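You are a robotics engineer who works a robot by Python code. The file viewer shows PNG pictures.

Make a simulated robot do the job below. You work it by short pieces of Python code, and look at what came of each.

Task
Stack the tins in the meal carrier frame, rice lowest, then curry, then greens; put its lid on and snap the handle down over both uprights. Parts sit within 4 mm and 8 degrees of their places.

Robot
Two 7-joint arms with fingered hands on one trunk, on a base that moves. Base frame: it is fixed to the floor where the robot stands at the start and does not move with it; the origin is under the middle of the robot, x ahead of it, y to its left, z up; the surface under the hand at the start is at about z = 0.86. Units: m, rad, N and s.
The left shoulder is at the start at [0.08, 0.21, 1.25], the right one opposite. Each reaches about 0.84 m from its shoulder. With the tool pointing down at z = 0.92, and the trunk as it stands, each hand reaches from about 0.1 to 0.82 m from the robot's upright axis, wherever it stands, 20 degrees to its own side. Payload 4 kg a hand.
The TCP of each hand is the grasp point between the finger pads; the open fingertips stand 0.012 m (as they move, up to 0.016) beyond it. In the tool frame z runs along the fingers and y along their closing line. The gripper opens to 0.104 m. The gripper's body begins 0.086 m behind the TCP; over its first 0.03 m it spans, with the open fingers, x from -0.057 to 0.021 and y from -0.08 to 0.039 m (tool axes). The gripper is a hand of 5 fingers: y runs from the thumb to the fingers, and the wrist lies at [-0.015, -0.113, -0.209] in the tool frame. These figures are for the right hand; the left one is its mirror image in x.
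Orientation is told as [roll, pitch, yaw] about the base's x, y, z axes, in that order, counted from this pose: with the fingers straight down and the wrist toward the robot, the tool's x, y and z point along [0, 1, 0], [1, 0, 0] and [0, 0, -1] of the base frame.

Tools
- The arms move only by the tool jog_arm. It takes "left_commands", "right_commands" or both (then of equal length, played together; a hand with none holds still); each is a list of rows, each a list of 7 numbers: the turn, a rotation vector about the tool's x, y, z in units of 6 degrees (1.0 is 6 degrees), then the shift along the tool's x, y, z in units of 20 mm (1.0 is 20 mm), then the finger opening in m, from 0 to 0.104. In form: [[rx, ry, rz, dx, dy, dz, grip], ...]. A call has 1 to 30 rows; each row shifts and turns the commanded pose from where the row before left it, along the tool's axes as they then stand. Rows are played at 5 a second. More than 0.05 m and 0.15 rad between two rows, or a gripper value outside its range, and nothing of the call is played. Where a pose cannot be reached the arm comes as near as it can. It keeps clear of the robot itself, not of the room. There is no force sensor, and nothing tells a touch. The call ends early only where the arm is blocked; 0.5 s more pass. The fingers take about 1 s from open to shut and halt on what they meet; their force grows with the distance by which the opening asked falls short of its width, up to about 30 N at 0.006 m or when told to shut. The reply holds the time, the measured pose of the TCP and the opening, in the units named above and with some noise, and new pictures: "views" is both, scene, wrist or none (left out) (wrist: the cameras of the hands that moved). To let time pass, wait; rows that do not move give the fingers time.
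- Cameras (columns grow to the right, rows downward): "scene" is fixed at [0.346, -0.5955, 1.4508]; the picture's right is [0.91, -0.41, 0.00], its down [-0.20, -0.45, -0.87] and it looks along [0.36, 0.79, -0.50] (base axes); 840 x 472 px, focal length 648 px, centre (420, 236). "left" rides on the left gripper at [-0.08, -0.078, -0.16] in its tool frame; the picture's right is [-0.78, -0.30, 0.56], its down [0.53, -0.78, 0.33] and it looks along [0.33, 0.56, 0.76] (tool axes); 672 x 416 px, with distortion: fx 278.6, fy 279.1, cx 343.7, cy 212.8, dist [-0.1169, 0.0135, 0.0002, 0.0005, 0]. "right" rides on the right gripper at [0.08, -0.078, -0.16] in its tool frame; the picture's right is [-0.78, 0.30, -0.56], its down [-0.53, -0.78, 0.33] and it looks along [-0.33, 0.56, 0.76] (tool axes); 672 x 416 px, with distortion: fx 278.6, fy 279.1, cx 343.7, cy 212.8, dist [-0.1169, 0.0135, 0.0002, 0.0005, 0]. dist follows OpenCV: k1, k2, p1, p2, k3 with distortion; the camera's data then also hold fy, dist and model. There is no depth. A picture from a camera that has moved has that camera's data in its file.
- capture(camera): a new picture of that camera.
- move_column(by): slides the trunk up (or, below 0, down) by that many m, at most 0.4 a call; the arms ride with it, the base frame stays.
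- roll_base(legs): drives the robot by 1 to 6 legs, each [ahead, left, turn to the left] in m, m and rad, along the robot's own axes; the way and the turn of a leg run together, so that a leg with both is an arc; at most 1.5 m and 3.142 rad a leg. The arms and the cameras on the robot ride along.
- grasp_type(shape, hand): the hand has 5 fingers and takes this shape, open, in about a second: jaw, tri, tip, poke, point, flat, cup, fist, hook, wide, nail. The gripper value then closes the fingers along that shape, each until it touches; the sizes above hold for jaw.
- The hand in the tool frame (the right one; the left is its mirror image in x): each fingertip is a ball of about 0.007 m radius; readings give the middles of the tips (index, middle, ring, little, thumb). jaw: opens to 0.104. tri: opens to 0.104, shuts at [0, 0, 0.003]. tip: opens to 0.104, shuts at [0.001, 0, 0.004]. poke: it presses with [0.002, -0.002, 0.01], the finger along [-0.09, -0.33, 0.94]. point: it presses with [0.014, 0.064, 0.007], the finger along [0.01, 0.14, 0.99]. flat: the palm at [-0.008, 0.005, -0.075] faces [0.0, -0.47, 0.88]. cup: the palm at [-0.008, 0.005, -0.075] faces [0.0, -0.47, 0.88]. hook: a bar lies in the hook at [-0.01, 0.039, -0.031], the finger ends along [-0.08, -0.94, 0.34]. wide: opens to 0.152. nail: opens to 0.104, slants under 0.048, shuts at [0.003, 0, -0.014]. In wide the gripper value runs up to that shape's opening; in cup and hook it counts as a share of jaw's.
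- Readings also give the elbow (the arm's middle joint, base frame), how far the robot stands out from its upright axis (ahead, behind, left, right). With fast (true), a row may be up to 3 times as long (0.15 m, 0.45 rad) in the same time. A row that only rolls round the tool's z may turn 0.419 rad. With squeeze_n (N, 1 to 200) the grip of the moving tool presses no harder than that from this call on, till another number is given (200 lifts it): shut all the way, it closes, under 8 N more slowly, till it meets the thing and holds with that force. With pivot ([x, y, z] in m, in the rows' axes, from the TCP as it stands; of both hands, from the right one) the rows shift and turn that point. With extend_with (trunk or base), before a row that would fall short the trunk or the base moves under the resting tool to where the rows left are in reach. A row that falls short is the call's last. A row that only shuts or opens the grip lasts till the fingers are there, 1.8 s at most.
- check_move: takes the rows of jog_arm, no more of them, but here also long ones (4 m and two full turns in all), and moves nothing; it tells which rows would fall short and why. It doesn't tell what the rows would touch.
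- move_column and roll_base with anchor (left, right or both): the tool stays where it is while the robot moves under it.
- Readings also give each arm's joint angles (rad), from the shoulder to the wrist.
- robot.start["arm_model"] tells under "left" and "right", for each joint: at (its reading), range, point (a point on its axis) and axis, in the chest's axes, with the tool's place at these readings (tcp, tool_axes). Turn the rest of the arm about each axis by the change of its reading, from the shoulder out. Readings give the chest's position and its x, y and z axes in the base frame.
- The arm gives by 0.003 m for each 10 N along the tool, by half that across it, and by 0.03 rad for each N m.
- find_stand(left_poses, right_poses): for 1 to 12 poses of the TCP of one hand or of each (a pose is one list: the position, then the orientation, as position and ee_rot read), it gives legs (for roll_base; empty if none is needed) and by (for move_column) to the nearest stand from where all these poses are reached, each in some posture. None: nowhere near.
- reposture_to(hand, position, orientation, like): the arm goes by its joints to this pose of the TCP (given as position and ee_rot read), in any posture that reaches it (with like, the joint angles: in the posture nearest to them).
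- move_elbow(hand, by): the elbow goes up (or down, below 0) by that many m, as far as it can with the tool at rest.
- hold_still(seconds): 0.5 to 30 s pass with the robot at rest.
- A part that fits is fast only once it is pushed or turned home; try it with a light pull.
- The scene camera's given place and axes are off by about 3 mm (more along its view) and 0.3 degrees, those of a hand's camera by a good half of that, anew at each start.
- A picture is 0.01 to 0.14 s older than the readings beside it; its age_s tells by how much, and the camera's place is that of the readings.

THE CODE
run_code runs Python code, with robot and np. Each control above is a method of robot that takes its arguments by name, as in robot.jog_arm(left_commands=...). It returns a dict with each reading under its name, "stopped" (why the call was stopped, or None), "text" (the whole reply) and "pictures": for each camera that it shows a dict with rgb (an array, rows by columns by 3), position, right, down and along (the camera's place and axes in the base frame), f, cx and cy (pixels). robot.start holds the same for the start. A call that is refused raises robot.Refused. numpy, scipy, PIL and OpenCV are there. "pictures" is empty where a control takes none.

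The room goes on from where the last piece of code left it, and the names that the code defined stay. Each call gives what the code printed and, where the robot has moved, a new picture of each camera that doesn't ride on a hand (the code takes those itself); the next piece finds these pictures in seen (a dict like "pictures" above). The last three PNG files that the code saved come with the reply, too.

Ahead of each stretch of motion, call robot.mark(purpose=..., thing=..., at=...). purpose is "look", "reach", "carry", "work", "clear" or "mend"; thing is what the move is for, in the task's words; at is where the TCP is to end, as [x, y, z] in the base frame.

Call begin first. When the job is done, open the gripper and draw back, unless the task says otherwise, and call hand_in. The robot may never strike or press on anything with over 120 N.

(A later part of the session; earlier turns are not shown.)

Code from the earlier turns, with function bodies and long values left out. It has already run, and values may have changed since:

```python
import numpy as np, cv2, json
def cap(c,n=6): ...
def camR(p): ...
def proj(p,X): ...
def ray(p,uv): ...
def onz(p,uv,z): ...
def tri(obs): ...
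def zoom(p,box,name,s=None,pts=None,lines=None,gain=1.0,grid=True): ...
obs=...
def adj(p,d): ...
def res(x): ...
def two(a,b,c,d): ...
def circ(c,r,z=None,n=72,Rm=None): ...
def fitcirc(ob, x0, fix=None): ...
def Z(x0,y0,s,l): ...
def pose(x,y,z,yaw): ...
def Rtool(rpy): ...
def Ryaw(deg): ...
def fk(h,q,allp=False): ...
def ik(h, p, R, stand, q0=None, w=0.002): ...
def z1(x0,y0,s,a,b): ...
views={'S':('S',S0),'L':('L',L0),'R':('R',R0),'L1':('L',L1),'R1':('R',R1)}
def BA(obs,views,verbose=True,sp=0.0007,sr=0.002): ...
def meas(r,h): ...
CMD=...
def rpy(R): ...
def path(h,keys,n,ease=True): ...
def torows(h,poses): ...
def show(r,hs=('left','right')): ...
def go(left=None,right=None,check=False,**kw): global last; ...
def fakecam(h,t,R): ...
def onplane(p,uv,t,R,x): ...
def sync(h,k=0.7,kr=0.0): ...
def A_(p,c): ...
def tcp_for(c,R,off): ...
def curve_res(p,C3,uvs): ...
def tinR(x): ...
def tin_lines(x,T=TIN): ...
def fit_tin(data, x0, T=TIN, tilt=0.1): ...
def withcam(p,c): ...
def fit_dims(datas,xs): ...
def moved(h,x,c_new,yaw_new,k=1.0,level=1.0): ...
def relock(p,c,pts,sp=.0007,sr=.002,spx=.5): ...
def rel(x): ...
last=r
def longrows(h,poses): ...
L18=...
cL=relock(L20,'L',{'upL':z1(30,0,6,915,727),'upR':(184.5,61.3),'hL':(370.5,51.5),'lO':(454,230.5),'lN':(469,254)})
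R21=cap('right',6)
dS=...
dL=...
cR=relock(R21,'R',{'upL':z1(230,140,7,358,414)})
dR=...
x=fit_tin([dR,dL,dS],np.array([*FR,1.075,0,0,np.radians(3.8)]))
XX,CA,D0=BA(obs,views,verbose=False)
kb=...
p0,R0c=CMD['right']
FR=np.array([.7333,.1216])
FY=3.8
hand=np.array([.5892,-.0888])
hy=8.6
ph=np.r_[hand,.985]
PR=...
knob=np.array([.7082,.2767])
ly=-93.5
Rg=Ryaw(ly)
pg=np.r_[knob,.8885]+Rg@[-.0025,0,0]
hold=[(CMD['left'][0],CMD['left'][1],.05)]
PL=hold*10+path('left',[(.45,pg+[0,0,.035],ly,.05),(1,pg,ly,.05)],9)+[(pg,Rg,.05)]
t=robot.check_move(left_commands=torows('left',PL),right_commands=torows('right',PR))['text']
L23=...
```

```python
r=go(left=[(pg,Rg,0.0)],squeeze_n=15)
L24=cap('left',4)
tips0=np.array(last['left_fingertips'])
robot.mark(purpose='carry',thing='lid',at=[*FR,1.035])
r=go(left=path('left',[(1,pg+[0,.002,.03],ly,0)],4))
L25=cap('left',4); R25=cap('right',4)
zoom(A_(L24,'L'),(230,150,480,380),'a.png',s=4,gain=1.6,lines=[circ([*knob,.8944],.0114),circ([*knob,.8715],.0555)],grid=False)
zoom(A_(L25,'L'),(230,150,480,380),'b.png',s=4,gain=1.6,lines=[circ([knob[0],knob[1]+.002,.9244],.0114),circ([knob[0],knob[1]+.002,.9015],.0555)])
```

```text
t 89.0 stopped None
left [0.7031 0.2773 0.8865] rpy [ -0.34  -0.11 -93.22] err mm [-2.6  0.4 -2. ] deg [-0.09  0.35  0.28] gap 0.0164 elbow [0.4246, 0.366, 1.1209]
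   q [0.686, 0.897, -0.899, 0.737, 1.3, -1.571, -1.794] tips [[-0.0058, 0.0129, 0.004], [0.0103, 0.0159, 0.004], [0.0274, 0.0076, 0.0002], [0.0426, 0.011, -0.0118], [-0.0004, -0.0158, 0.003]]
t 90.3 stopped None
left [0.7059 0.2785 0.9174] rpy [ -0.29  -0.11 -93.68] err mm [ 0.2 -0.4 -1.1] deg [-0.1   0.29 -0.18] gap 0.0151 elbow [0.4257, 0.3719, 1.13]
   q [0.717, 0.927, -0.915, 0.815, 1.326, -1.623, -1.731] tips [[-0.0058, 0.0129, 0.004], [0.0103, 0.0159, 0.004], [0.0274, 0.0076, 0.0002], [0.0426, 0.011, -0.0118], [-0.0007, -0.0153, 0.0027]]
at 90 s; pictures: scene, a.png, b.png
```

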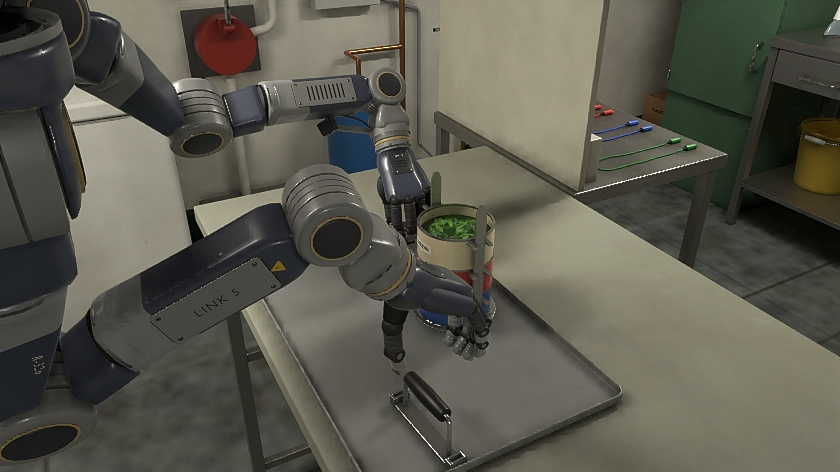

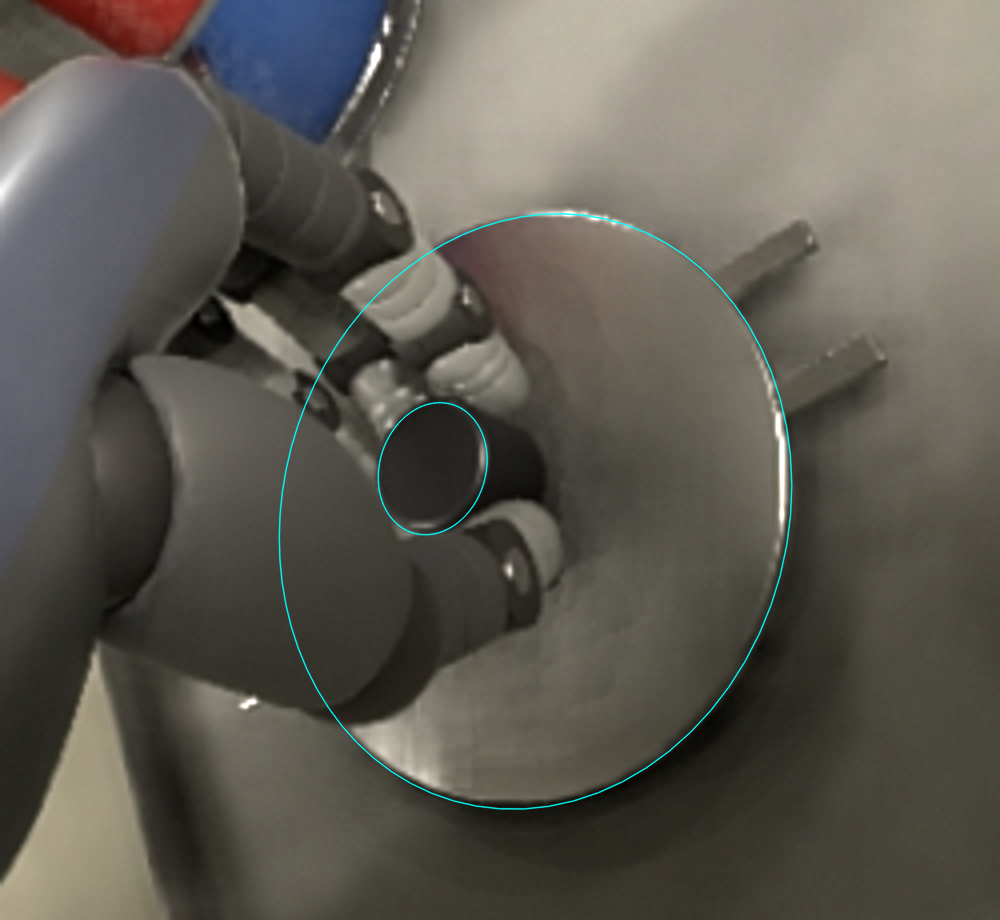

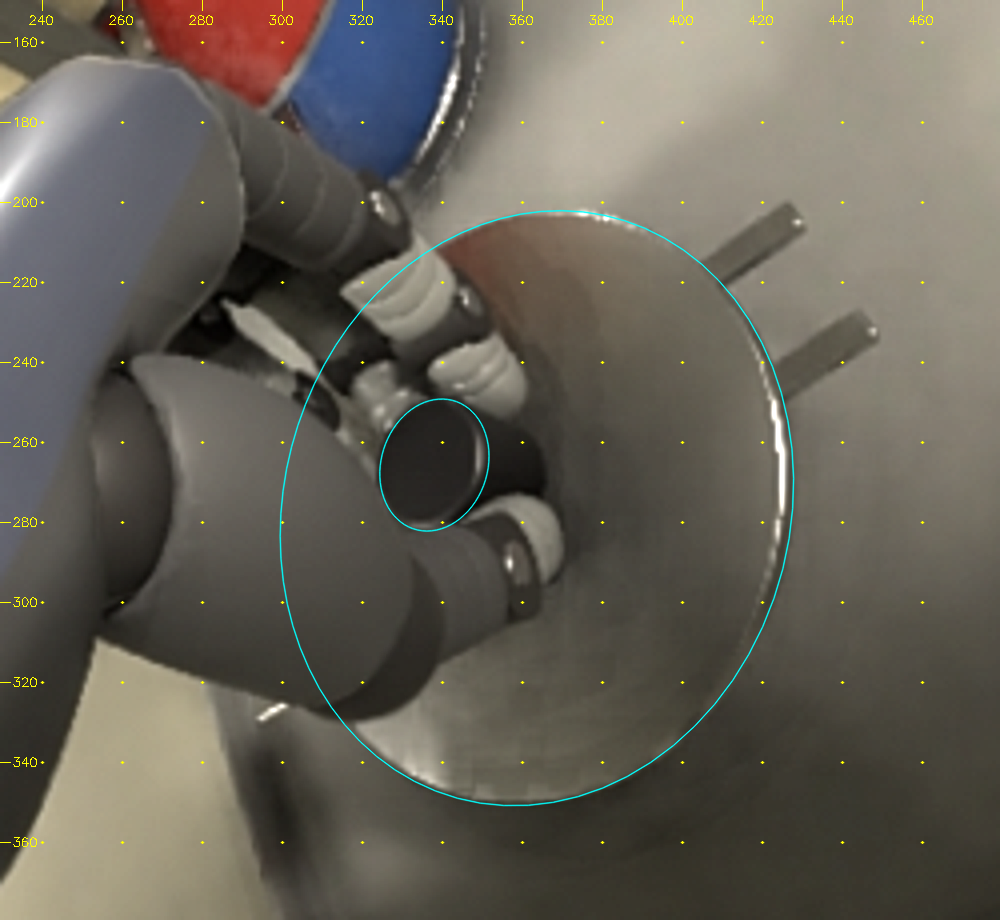

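```python
LID=dict(r=.0555,rb=.0114,h=-.023,pl=.0727,pw=.0122,pz=-.0015)
d23=(A_(L23,'L'),Z(230,150,5,[(705,263),(850,315),(950,440),(990,610),(960,790),(850,940),(660,1008),(580,297)]),Z(230,150,5,[(470,590),(548,503),(612,575),(530,668)]),{(1,-1):z1(230,150,5,1019,293),(-1,-1):z1(230,150,5,1102,436)})
xa=fit_tin([d23],np.array([*knob,.8715,0,0,np.radians(-93.5)]),T=LID)
d25=(A_(L25,'L'),Z(230,150,4,[(560,210),(680,252),(755,345),(788,480),(768,620),(680,745),(520,803),(400,767),(460,240)]),Z(230,150,4,[(379,470),(440,400),(485,460),(425,530)]),{(1,-1):z1(230,150,4,797,215),(-1,-1):z1(230,150,4,871,324)})
xb=fit_tin([d25],np.array([*knob,.9015,0,0,np.radians(-93.5)]),T=LID)
t_,R_=meas(last,'left'); offl=R_.T@(xb[:3]-t_); dyaw=np.degrees(xb[5])-np.degrees(last['left_ee_rot'][2]); print(offl,dyaw)
yh=FY-dyaw
hov=tcp_for([*FR,1.080],Ryaw(yh),offl); print(hov,yh)
PL=path('left',[(.28,[.704,.288,1.02],-72,0),(.55,[.708,.255,1.106],-40,0),(.8,[.726,.155,1.112],-10,0),(1,hov,yh,0)],24)
t=robot.check_move(left_commands=torows('left',PL))['text']; print(t)
if t.startswith('every row'):
    robot.mark(purpose='carry',thing='lid',at=hov.tolist())
    r=go(left=PL)
    S26=cap('scene',8); L26=cap('left',6)
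    zoom(L26,(270,170,490,370),'a.png',s=6,gain=1.5)
    zoom(S26,(400,130,520,250),'c.png',s=9,gain=1.4)
```

```text
centre [0.7081 0.2765 0.8704] tilt/yaw deg [ -0.27  -0.15 -93.01] rms 0.69 max 1.5
centre [0.7086 0.2785 0.8998] tilt/yaw deg [  0.65   2.   -90.75] rms 0.61 max 1.5
[ 0.0028 -0.0002  0.0176] 2.926908107140761
[0.7335 0.1188 1.0976] 0.8730918928592386
every row is in reach
left fingertips at the last pose, as now bent (base frame): [[0.747, 0.113, 1.093], [0.749, 0.13, 1.093], [0.741, 0.146, 1.097], [0.744, 0.162, 1.109], [0.719, 0.117, 1.094]]
t 95.5 stopped None
left [0.7342 0.1178 1.0957] rpy [0.11 0.17 0.74] err mm [ 0.7 -1.  -1.9] deg [ 0.11  0.17 -0.13] gap 0.0157 elbow [0.4675, 0.3233, 1.1321]
   q [0.438, 0.937, -0.942, 1.696, 0.415, -1.677, 0.686] tips [[-0.0058, 0.0129, 0.004], [0.0106, 0.0149, 0.0042], [0.0274, 0.0076, 0.0002], [0.0426, 0.011, -0.0118], [-0.001, -0.0158, 0.003]]
at 95 s; pictures: scene, a.png, c.png
```

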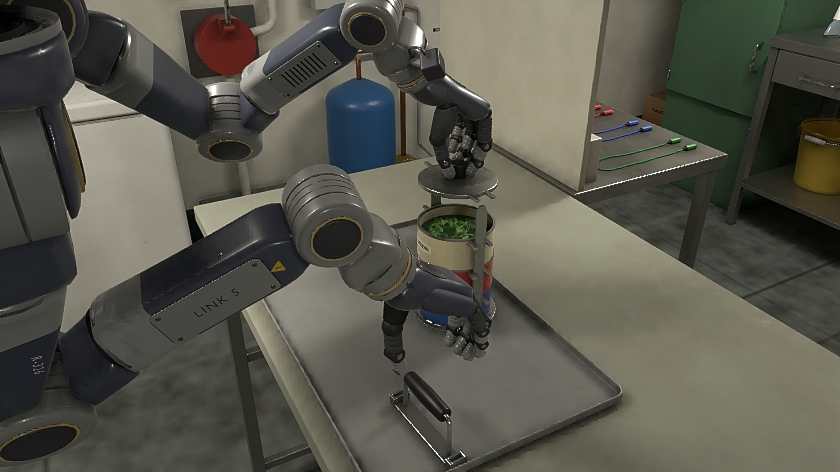

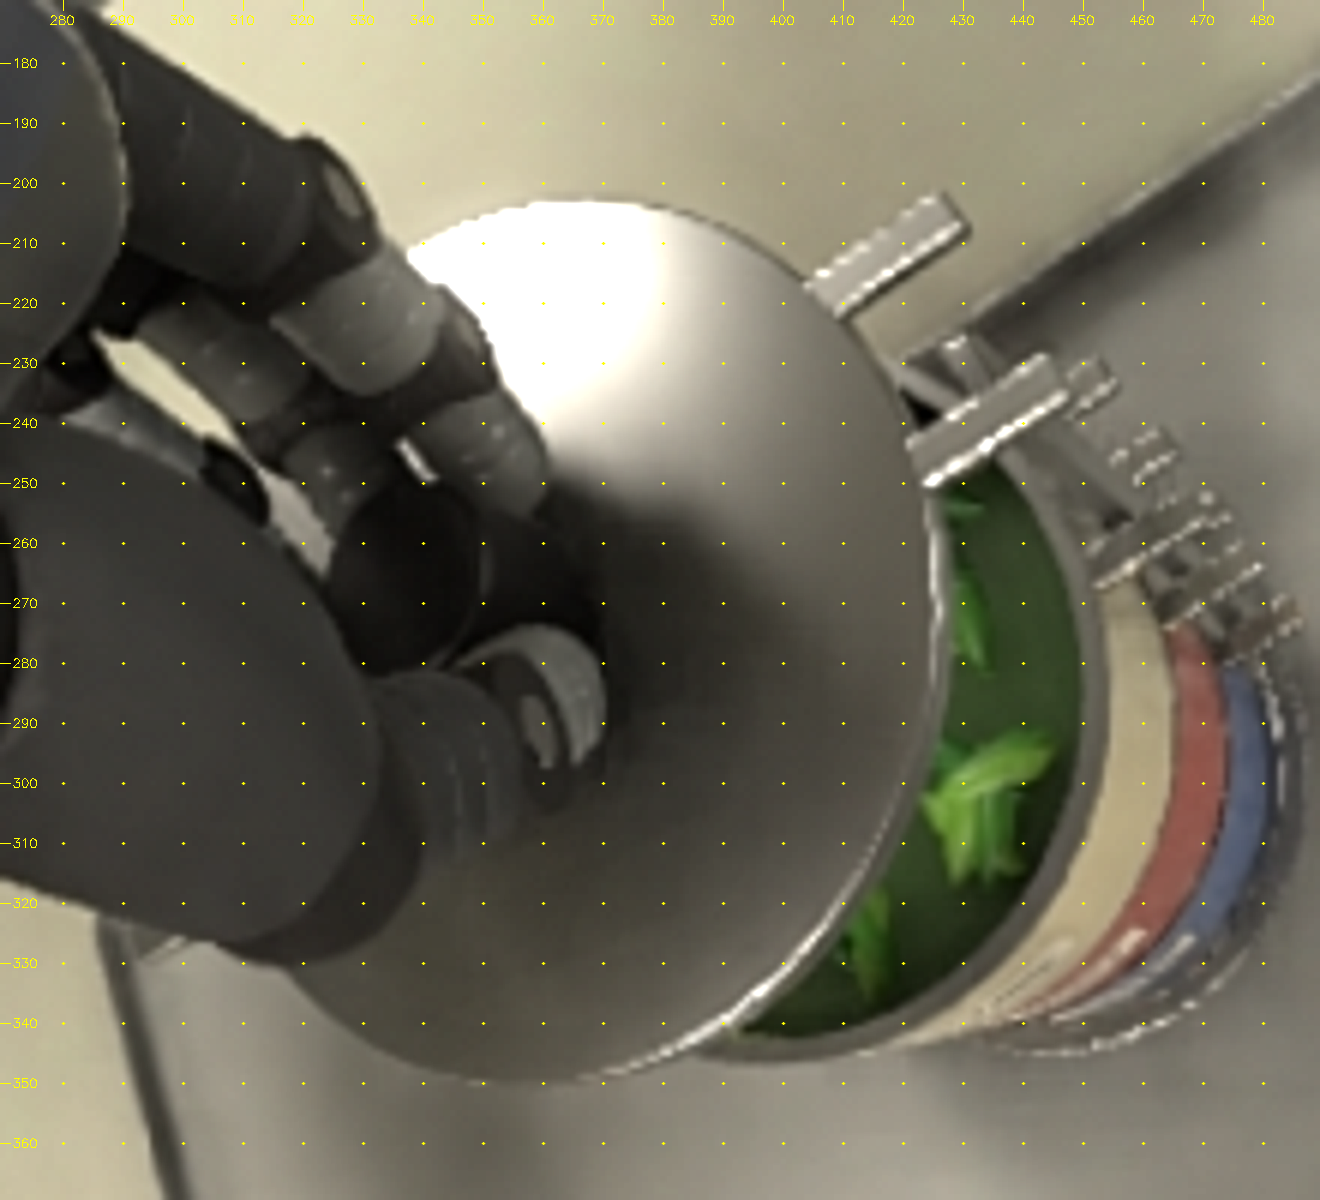

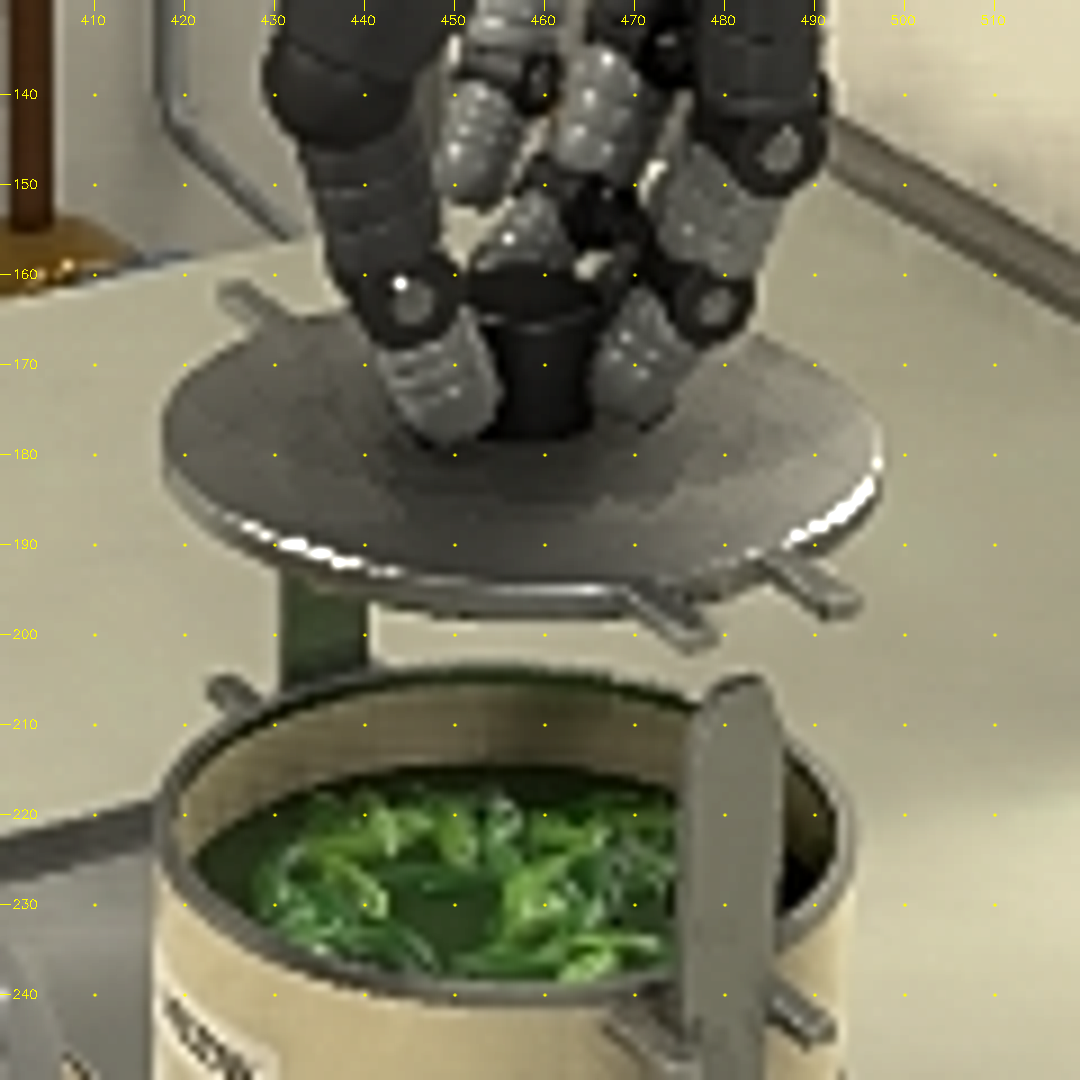

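```python
cL=A_(L26,'L'); print(proj(cL,XX['upR']),z1(270,170,6,966,372))
cL=relock(L26,'L',{'upR':z1(270,170,6,966,372)},spx=1.0)
dL=(cL,Z(270,170,6,[(580,198),(740,232),(880,360),(948,560),(935,740),(850,910),(700,1048),(520,1085),(370,1045),(440,232)]),Z(270,170,6,[(328,570),(488,560),(420,478),(440,660)]),{(1,-1):z1(270,170,6,958,212),(-1,-1):z1(270,170,6,1060,372)})
dS=(CA['S'],Z(400,130,9,[(160,435),(200,360),(884,460),(840,385),(780,345),(520,600),(350,578),(230,530),(800,552),(320,316)]),Z(400,130,9,[(530,263),(530,326),(470,295),(598,292)]),{(-1,-1):z1(400,130,9,703,641),(1,-1):z1(400,130,9,850,607),(-1,1):z1(400,130,9,230,288)})
x=fit_tin([dL,dS],np.array([*FR,1.079,0,0,np.radians(3.8)]),T=LID); rel(x)
xl=fit_tin([dL],np.array([*FR,1.079,0,0,np.radians(3.8)]),T=LID); xs=fit_tin([dS],np.array([*FR,1.079,0,0,np.radians(3.8)]),T=LID)
gL=(cL,Z(270,170,6,[(1110,700),(1085,860),(1010,970),(900,1040),(790,1062),(1060,515)]),[],{(-1,-1):z1(270,170,6,1213,505),(1,-1):z1(270,170,6,1110,368)})
gS=(CA['S'],Z(400,130,9,[(152,825),(200,745),(330,685),(490,662),(640,677),(856,845),(810,745),(500,1008),(320,975),(200,915),(820,925)]),[],{(1,-1):z1(400,130,9,824,1030),(-1,1):z1(400,130,9,218,685)})
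xg=fit_tin([gL,gS],np.array([*FR,1.014,0,0,np.radians(3.8)]),tilt=.02)
```

```text
[[431.182  231.5704]] (430.5, 231.5)
relock [ 0.0002  0.     -0.0001 -0.      0.0003 -0.    ] [0.3 0. ]
centre [0.7335 0.1232 1.0811] tilt/yaw deg [-0.28  0.07  3.19] rms 0.8 max 2.4
upL in part frame, mm [ -1.2  59.3 -14.6]   upR in part frame, mm [  0.2 -61.8 -14.7]   
centre [0.734  0.1233 1.081 ] tilt/yaw deg [ 1.67 -0.32  3.81] rms 0.67 max 2.2
centre [0.7354 0.1281 1.0788] tilt/yaw deg [-0.21 -0.05  3.04] rms 0.63 max 1.8
centre [0.7314 0.1209 1.015 ] tilt/yaw deg [ 0.17 -1.47  4.26] rms 0.64 max 2.1
at 95 s; pictures: none, as the robot has not moved
```

```python
p1,R1_=moved('left',x,[.7328,.1214,1.0185],FY,level=0); print(p1,np.degrees(rpy(R1_)))
p0=CMD['left'][0]; H=p0[2]-p1[2]
zs=[.002,.006,.011,.017,.025,.036,.047,.055,H-.002,H]
robot.mark(purpose='carry',thing='lid',at=p1.tolist())
r=go(left=[(np.array([p1[0],p1[1],p0[2]-z]),R1_,0.) for z in zs])
S27=cap('scene',8); L27=cap('left',6); R27=cap('right',4)
zoom(L27,(270,150,490,370),'a.png',s=5,gain=1.5)
zoom(S27,(400,160,520,280),'c.png',s=9,gain=1.4)
```

```text
[0.7329 0.117  1.035 ] [0.     0.     1.4876]
t 97.7 stopped None
left [0.7338 0.1155 1.0351] rpy [0.   0.23 1.43] err mm [ 0.9 -1.5  0.1] deg [-0.01  0.23 -0.06] gap 0.0158 elbow [0.4384, 0.3221, 1.1036]
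   q [0.482, 0.799, -1.033, 1.662, 0.307, -1.536, 0.698] tips [[-0.006, 0.0118, 0.0029], [0.0107, 0.0152, 0.0035], [0.0274, 0.0076, 0.0002], [0.0426, 0.011, -0.0118], [-0.001, -0.0158, 0.003]]
at 98 s; pictures: scene, a.png, c.png
```

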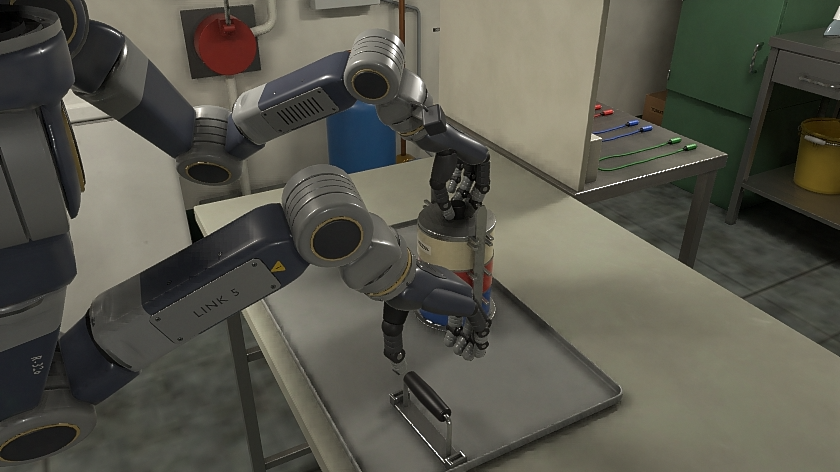

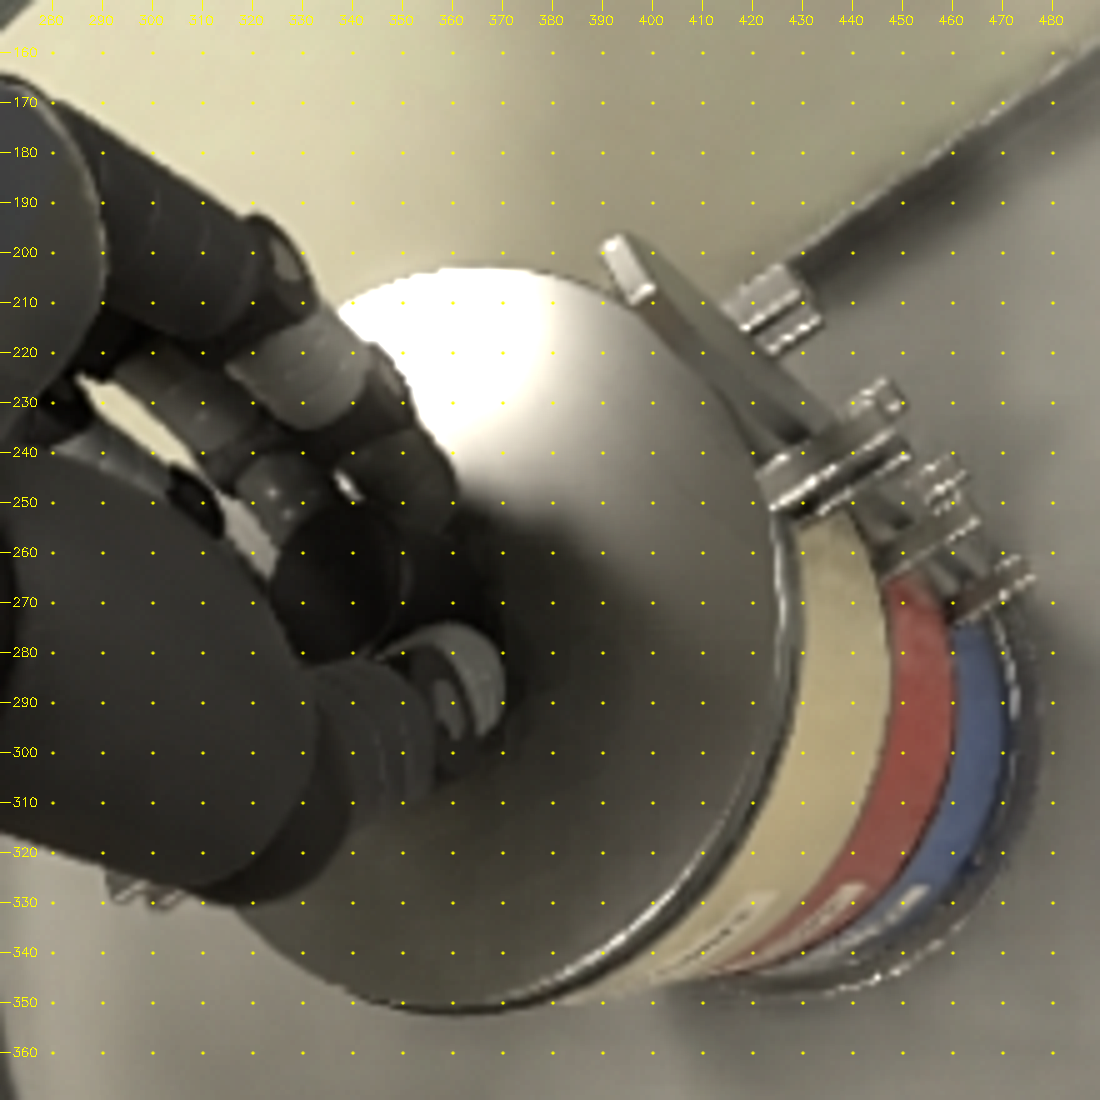

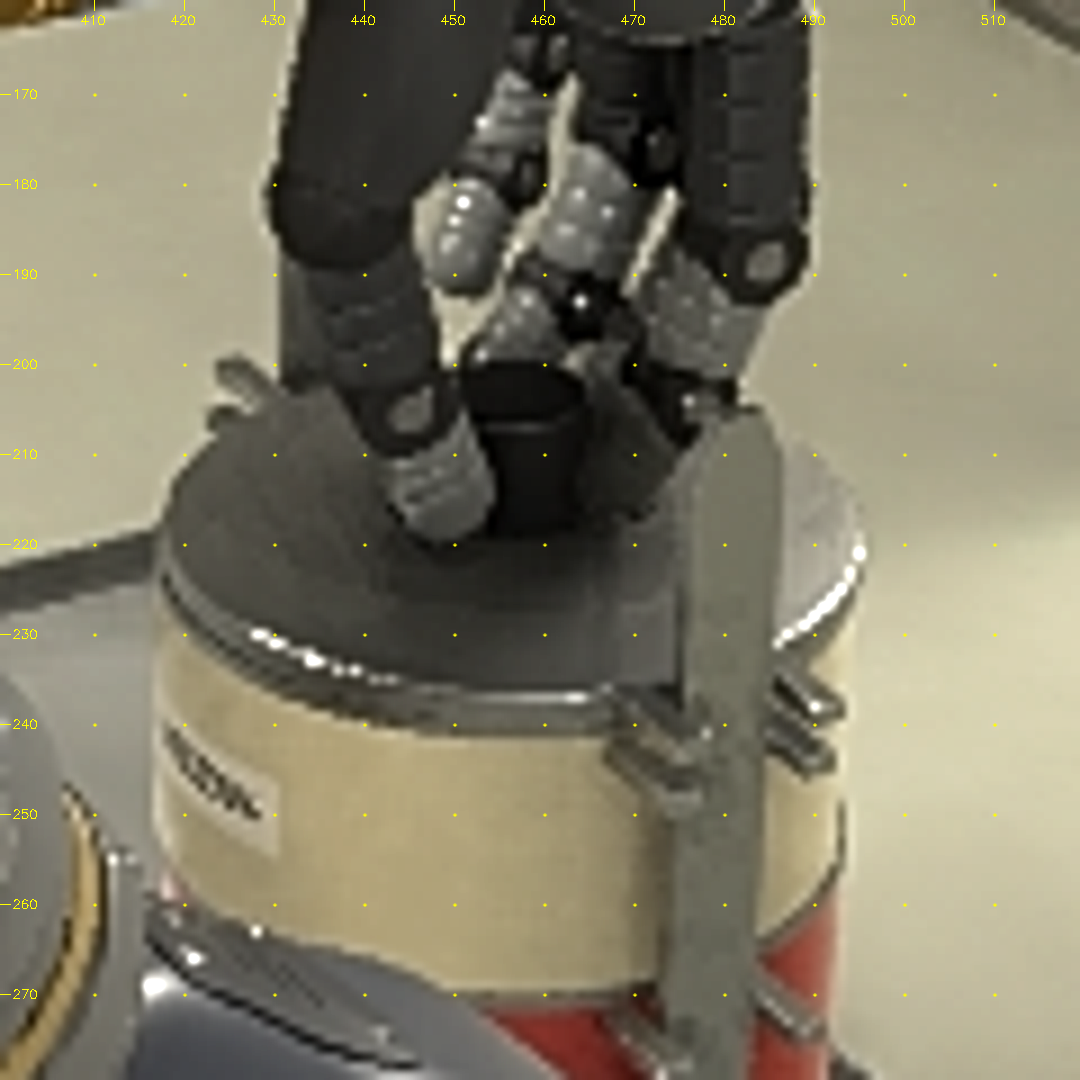

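```python
p0,R0c=CMD['left']
robot.mark(purpose='work',thing='lid',at=(p0+[0,0,-.005]).tolist())
r=go(left=[(p0+[-.0004,0,-.002],R0c,0.),(p0+[-.0006,0,-.004],R0c,0.),(p0+[-.0006,0,-.0055],R0c,0.)])
S28=cap('scene',8); L28=cap('left',6)
zoom(L28,(270,150,490,370),'a.png',s=5,gain=1.5)
zoom(S28,(400,160,520,280),'c.png',s=9,gain=1.4)
```

```text
t 98.6 stopped None
left [0.7334 0.1157 1.0351] rpy [ 0.   -0.29  1.49] err mm [ 1.1 -1.3  5.6] deg [ 0.01 -0.29  0.  ] gap 0.0164 elbow [0.4331, 0.3186, 1.1031]
   q [0.485, 0.792, -1.035, 1.665, 0.3, -1.525, 0.696] tips [[-0.006, 0.0118, 0.0029], [0.0107, 0.0152, 0.0035], [0.0274, 0.0076, 0.0002], [0.0426, 0.011, -0.0118], [-0.0014, -0.0163, 0.0018]]
at 99 s; pictures: scene, a.png, c.png
```

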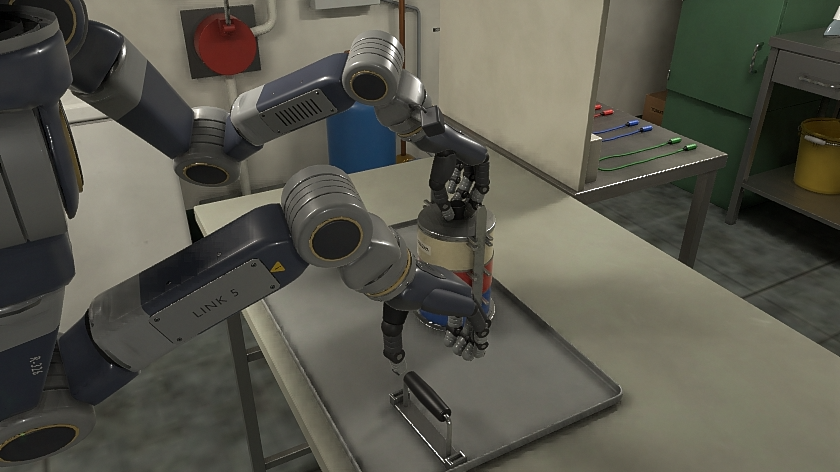

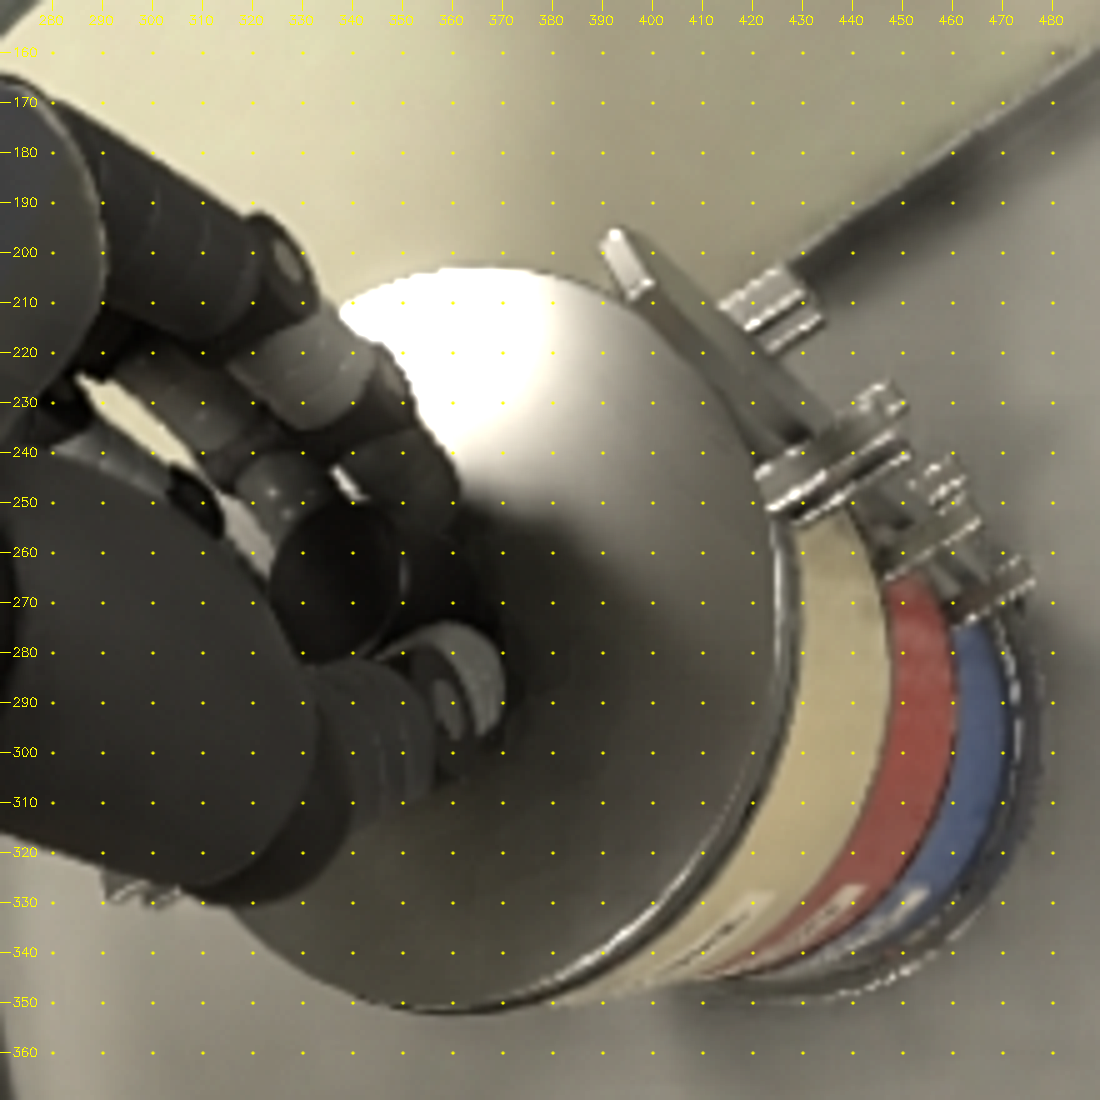

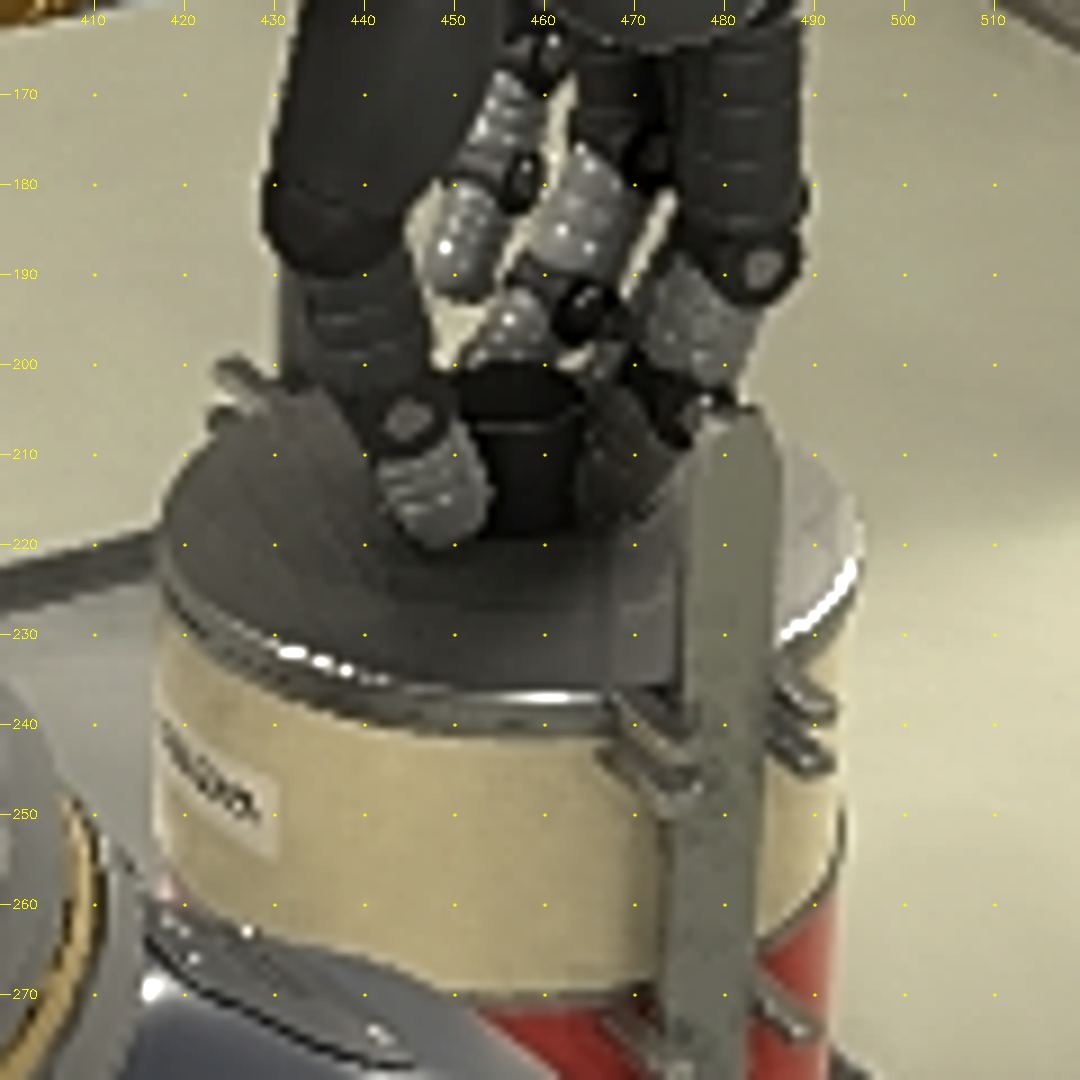

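```python
for c,y in (([.64,.30,1.04],-45),([.62,.31,1.08],-35),([.63,.31,1.07],-50),([.60,.29,1.08],-25)):
    print(c,y,proj(fakecam('left',np.array(c),Ryaw(y)),[XX['upL'],XX['upR'],[*FR,1.12],[*FR,1.02]]).round().tolist())
p0,R0c=CMD['left']
lv=np.array([.63,.31,1.07])
robot.mark(purpose='clear',thing='lid',at=(p0+[0,0,.005]).tolist())
r=go(left=[(p0+[0,0,.005],R0c,0.),(p0+[0,0,.005],R0c,.05)])
p0,R0c=CMD['left']
PL=path('left',[(.3,p0+[0,0,.055],1,.05),(.5,[.70,.165,1.105],-10,.05),(1,lv,-45,.05)],15)
sync('right',.4)
hand=np.array([.5892,-.0885]); hy=8.5; Rg=Ryaw(hy)
pg=np.r_[hand,.9258]
hold=[(CMD['right'][0],CMD['right'][1],.055)]
PR=hold*6+path('right',[(.45,pg+[0,0,.03],hy,.055),(1,pg,hy,.055)],8)+[(pg,Rg,.055)]
t=robot.check_move(left_commands=torows('left',PL),right_commands=torows('right',PR))['text']; print(t)
if t.startswith('every row'):
    robot.mark(purpose='reach',thing='handle',at=pg.tolist())
    r=go(PL,PR)
    L29=cap('left',8); R29=cap('right',6); S29=cap('scene',8)
    t_,R_=meas(r,'right')
    zoom(A_(R29,'R'),(220,170,440,380),'a.png',s=5,gain=1.6,lines=[np.array([XX['gripL'],XX['gripR']])],pts=np.r_[t_+np.array(r['right_fingertips'])@R_.T,[XX['hL'],XX['hR']]])
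    zoom(A_(L29,'L'),(0,0,672,416),'b.png',s=2,gain=1.4,grid=False,pts=[XX[n] for n in ('upL','upR','hL','hR')])
    zoom(S29,(380,160,530,345),'c.png',s=6,gain=1.4)
```

```text
[0.64, 0.3, 1.04] -45 [[300.0, 105.0], [339.0, 10.0], [282.0, 9.0], [347.0, 84.0]]
[0.62, 0.31, 1.08] -35 [[339.0, 106.0], [385.0, 16.0], [333.0, 18.0], [383.0, 87.0]]
[0.63, 0.31, 1.07] -50 [[307.0, 123.0], [334.0, 38.0], [287.0, 41.0], [344.0, 103.0]]
[0.6, 0.29, 1.08] -25 [[339.0, 106.0], [401.0, 13.0], [342.0, 16.0], [390.0, 87.0]]
t 100.1 stopped None
left [0.7329 0.1162 1.0355] rpy [0.06 0.17 1.49] err mm [ 0.6 -0.8  1. ] deg [0.05 0.17 0.  ] gap 0.0491 elbow [0.4341, 0.3191, 1.1022]
   q [0.482, 0.796, -1.031, 1.665, 0.305, -1.538, 0.696] tips [[-0.006, 0.0321, 0.0036], [0.011, 0.0324, 0.0032], [0.0272, 0.033, -0.0003], [0.0428, 0.0352, -0.0113], [-0.0004, -0.0332, 0.0025]]
every row is in reach
left fingertips at the last pose, as now bent (base frame): [[0.648, 0.283, 1.065], [0.66, 0.295, 1.065], [0.672, 0.305, 1.069], [0.685, 0.315, 1.081], [0.607, 0.333, 1.066]]
right fingertips at the last pose, as now bent (base frame): [[0.623, -0.077, 0.921], [0.626, -0.094, 0.921], [0.628, -0.111, 0.925], [0.632, -0.125, 0.937], [0.554, -0.093, 0.922]]
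t 103.4 stopped None
left [0.6311 0.3085 1.0688] rpy [ -0.29  -0.23 -45.03] err mm [ 1.1 -1.5 -1.2] deg [-0.36  0.04 -0.04] gap 0.0491 elbow [0.3214, 0.3965, 1.0969]
   q [1.182, 0.768, -0.843, 1.735, 1.161, -1.702, -0.665] tips [[-0.006, 0.0321, 0.0036], [0.011, 0.0324, 0.0032], [0.0272, 0.033, -0.0003], [0.0428, 0.0352, -0.0113], [-0.0004, -0.0332, 0.0025]]
right [ 0.59   -0.0876  0.926 ] rpy [0.11 0.06 8.31] err mm [0.8 0.9 0.2] deg [ 0.1   0.07 -0.19] gap 0.0552 elbow [0.1929, -0.042, 1.08]
   q [-1.84, 0.618, 1.908, 1.963, -0.333, -1.107, -0.419] tips [[0.0052, 0.0351, 0.0034], [-0.0108, 0.0356, 0.0041], [-0.0285, 0.0342, 0.0001], [-0.0429, 0.0368, -0.0128], [0.0004, -0.0359, 0.0025]]
at 103 s; pictures: scene, a.png, b.png, c.png
```

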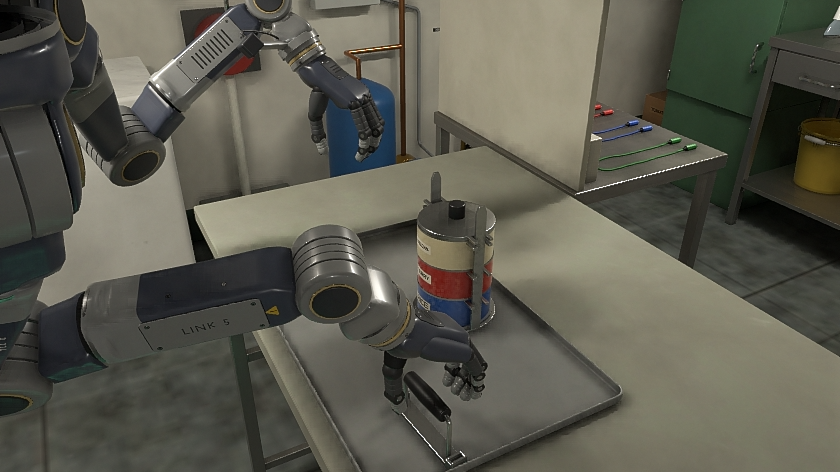

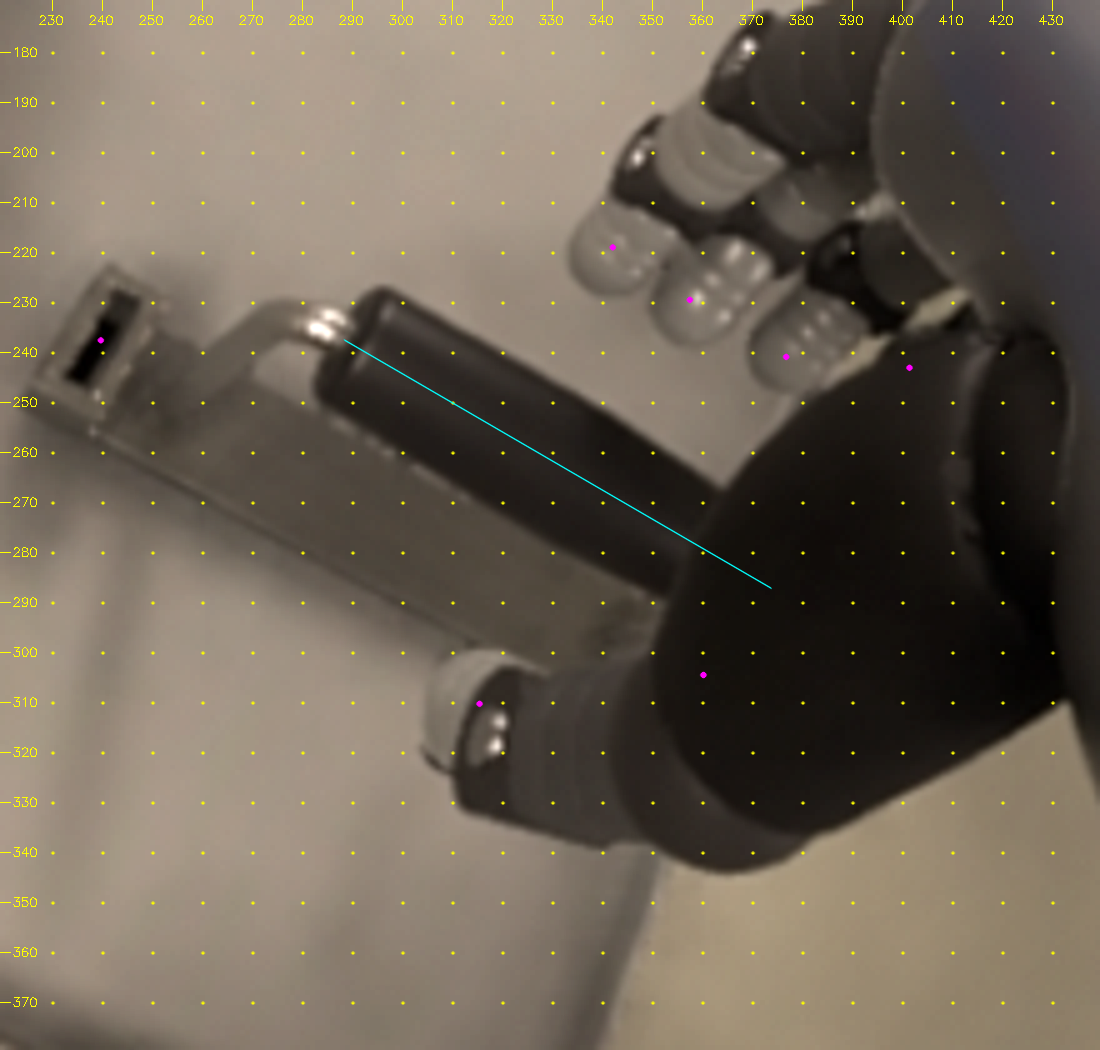

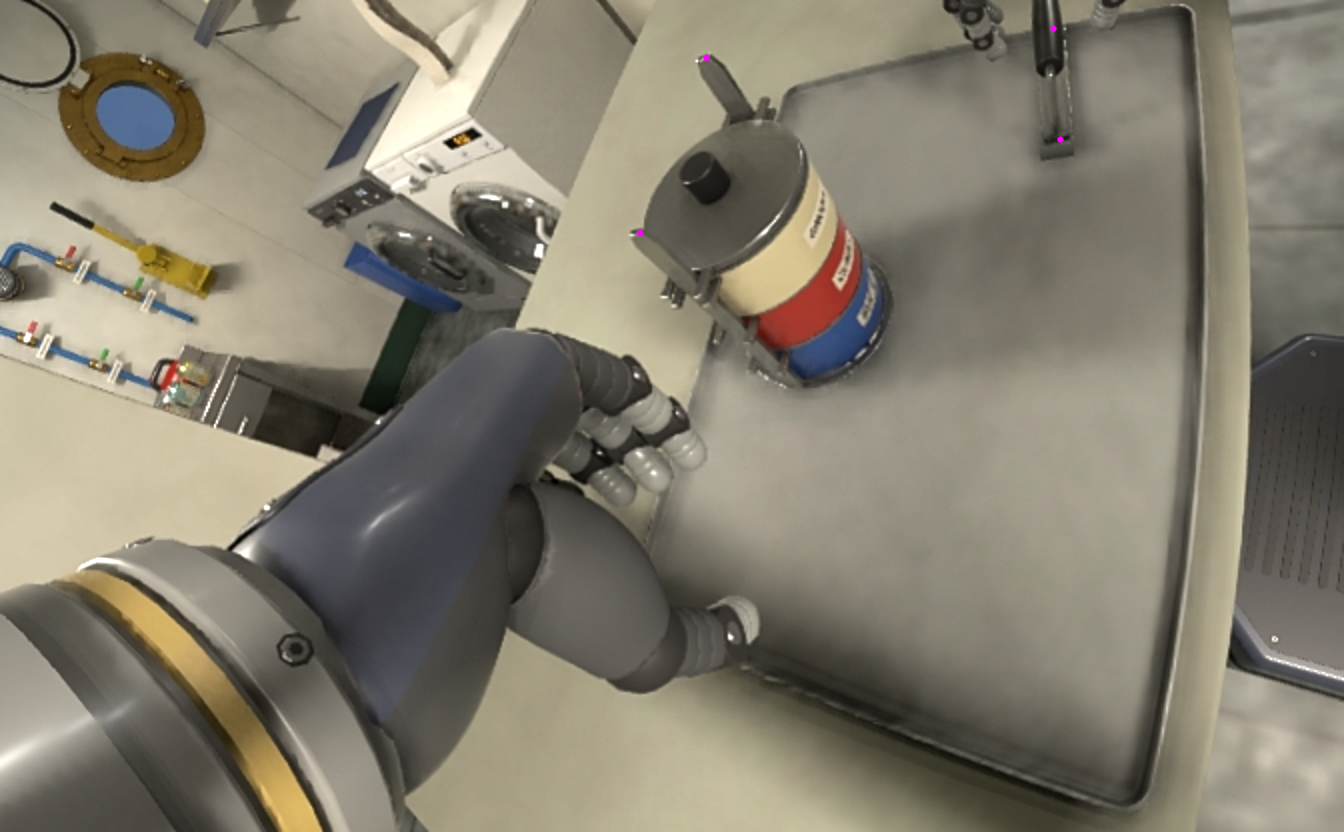

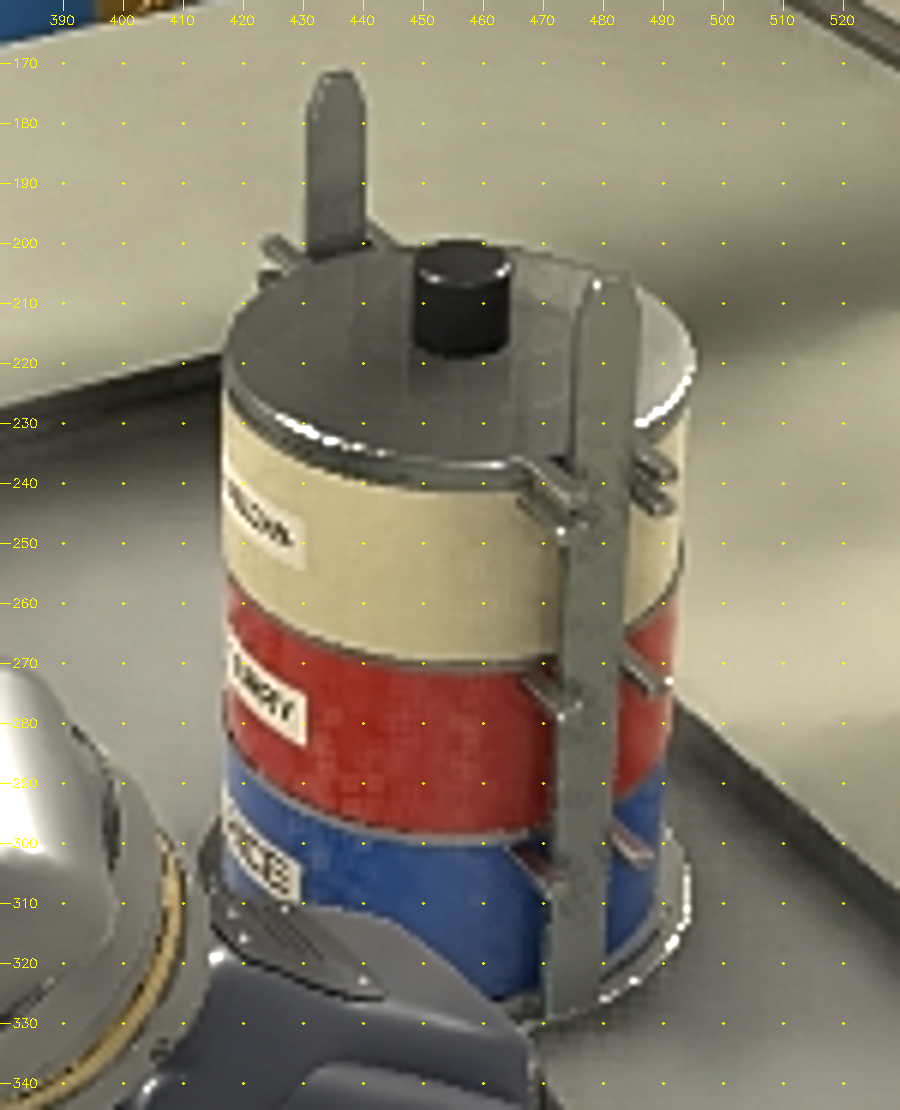

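```python
r=go(right=[(pg,Rg,0.0)],squeeze_n=200)
R30=cap('right',4); S30=cap('scene',4)
robot.mark(purpose='carry',thing='handle',at=[*FR,1.135])
r=go(right=path('right',[(1,pg+[0,.003,.035],hy,0)],4))
R31=cap('right',6); S31=cap('scene',8); L31=cap('left',4)
zoom(R30,(210,180,400,350),'a.png',s=5,gain=1.8)
zoom(R31,(210,180,400,350),'b.png',s=6,gain=1.8)
zoom(S31,(370,320,500,460),'c.png',s=8,gain=1.6)
```

```text
t 105.5 stopped None
right [ 0.59   -0.0874  0.9255] rpy [0.   0.06 8.31] err mm [ 0.8  1.1 -0.3] deg [-0.01  0.06 -0.19] gap 0.0155 elbow [0.1929, -0.042, 1.08]
   q [-1.841, 0.618, 1.909, 1.963, -0.335, -1.105, -0.417] tips [[0.006, 0.0142, 0.0041], [-0.0112, 0.0134, 0.0037], [-0.028, 0.0129, 0.0], [-0.0426, 0.0099, -0.0126], [0.0002, -0.017, 0.0029]]
t 106.7 stopped None
right [ 0.5895 -0.0859  0.9608] rpy [0.   0.06 8.31] err mm [ 0.3 -0.4  0. ] deg [-0.01  0.06 -0.19] gap 0.0127 elbow [0.2051, -0.0207, 1.0955]
   q [-1.752, 0.709, 1.812, 2.039, -0.415, -1.194, -0.476] tips [[0.0002, 0.0156, 0.0041], [-0.0114, 0.0119, 0.0027], [-0.0266, 0.0086, -0.0015], [-0.0426, 0.0099, -0.0126], [0.0017, -0.015, 0.0015]]
at 107 s; pictures: scene, a.png, b.png, c.png
```

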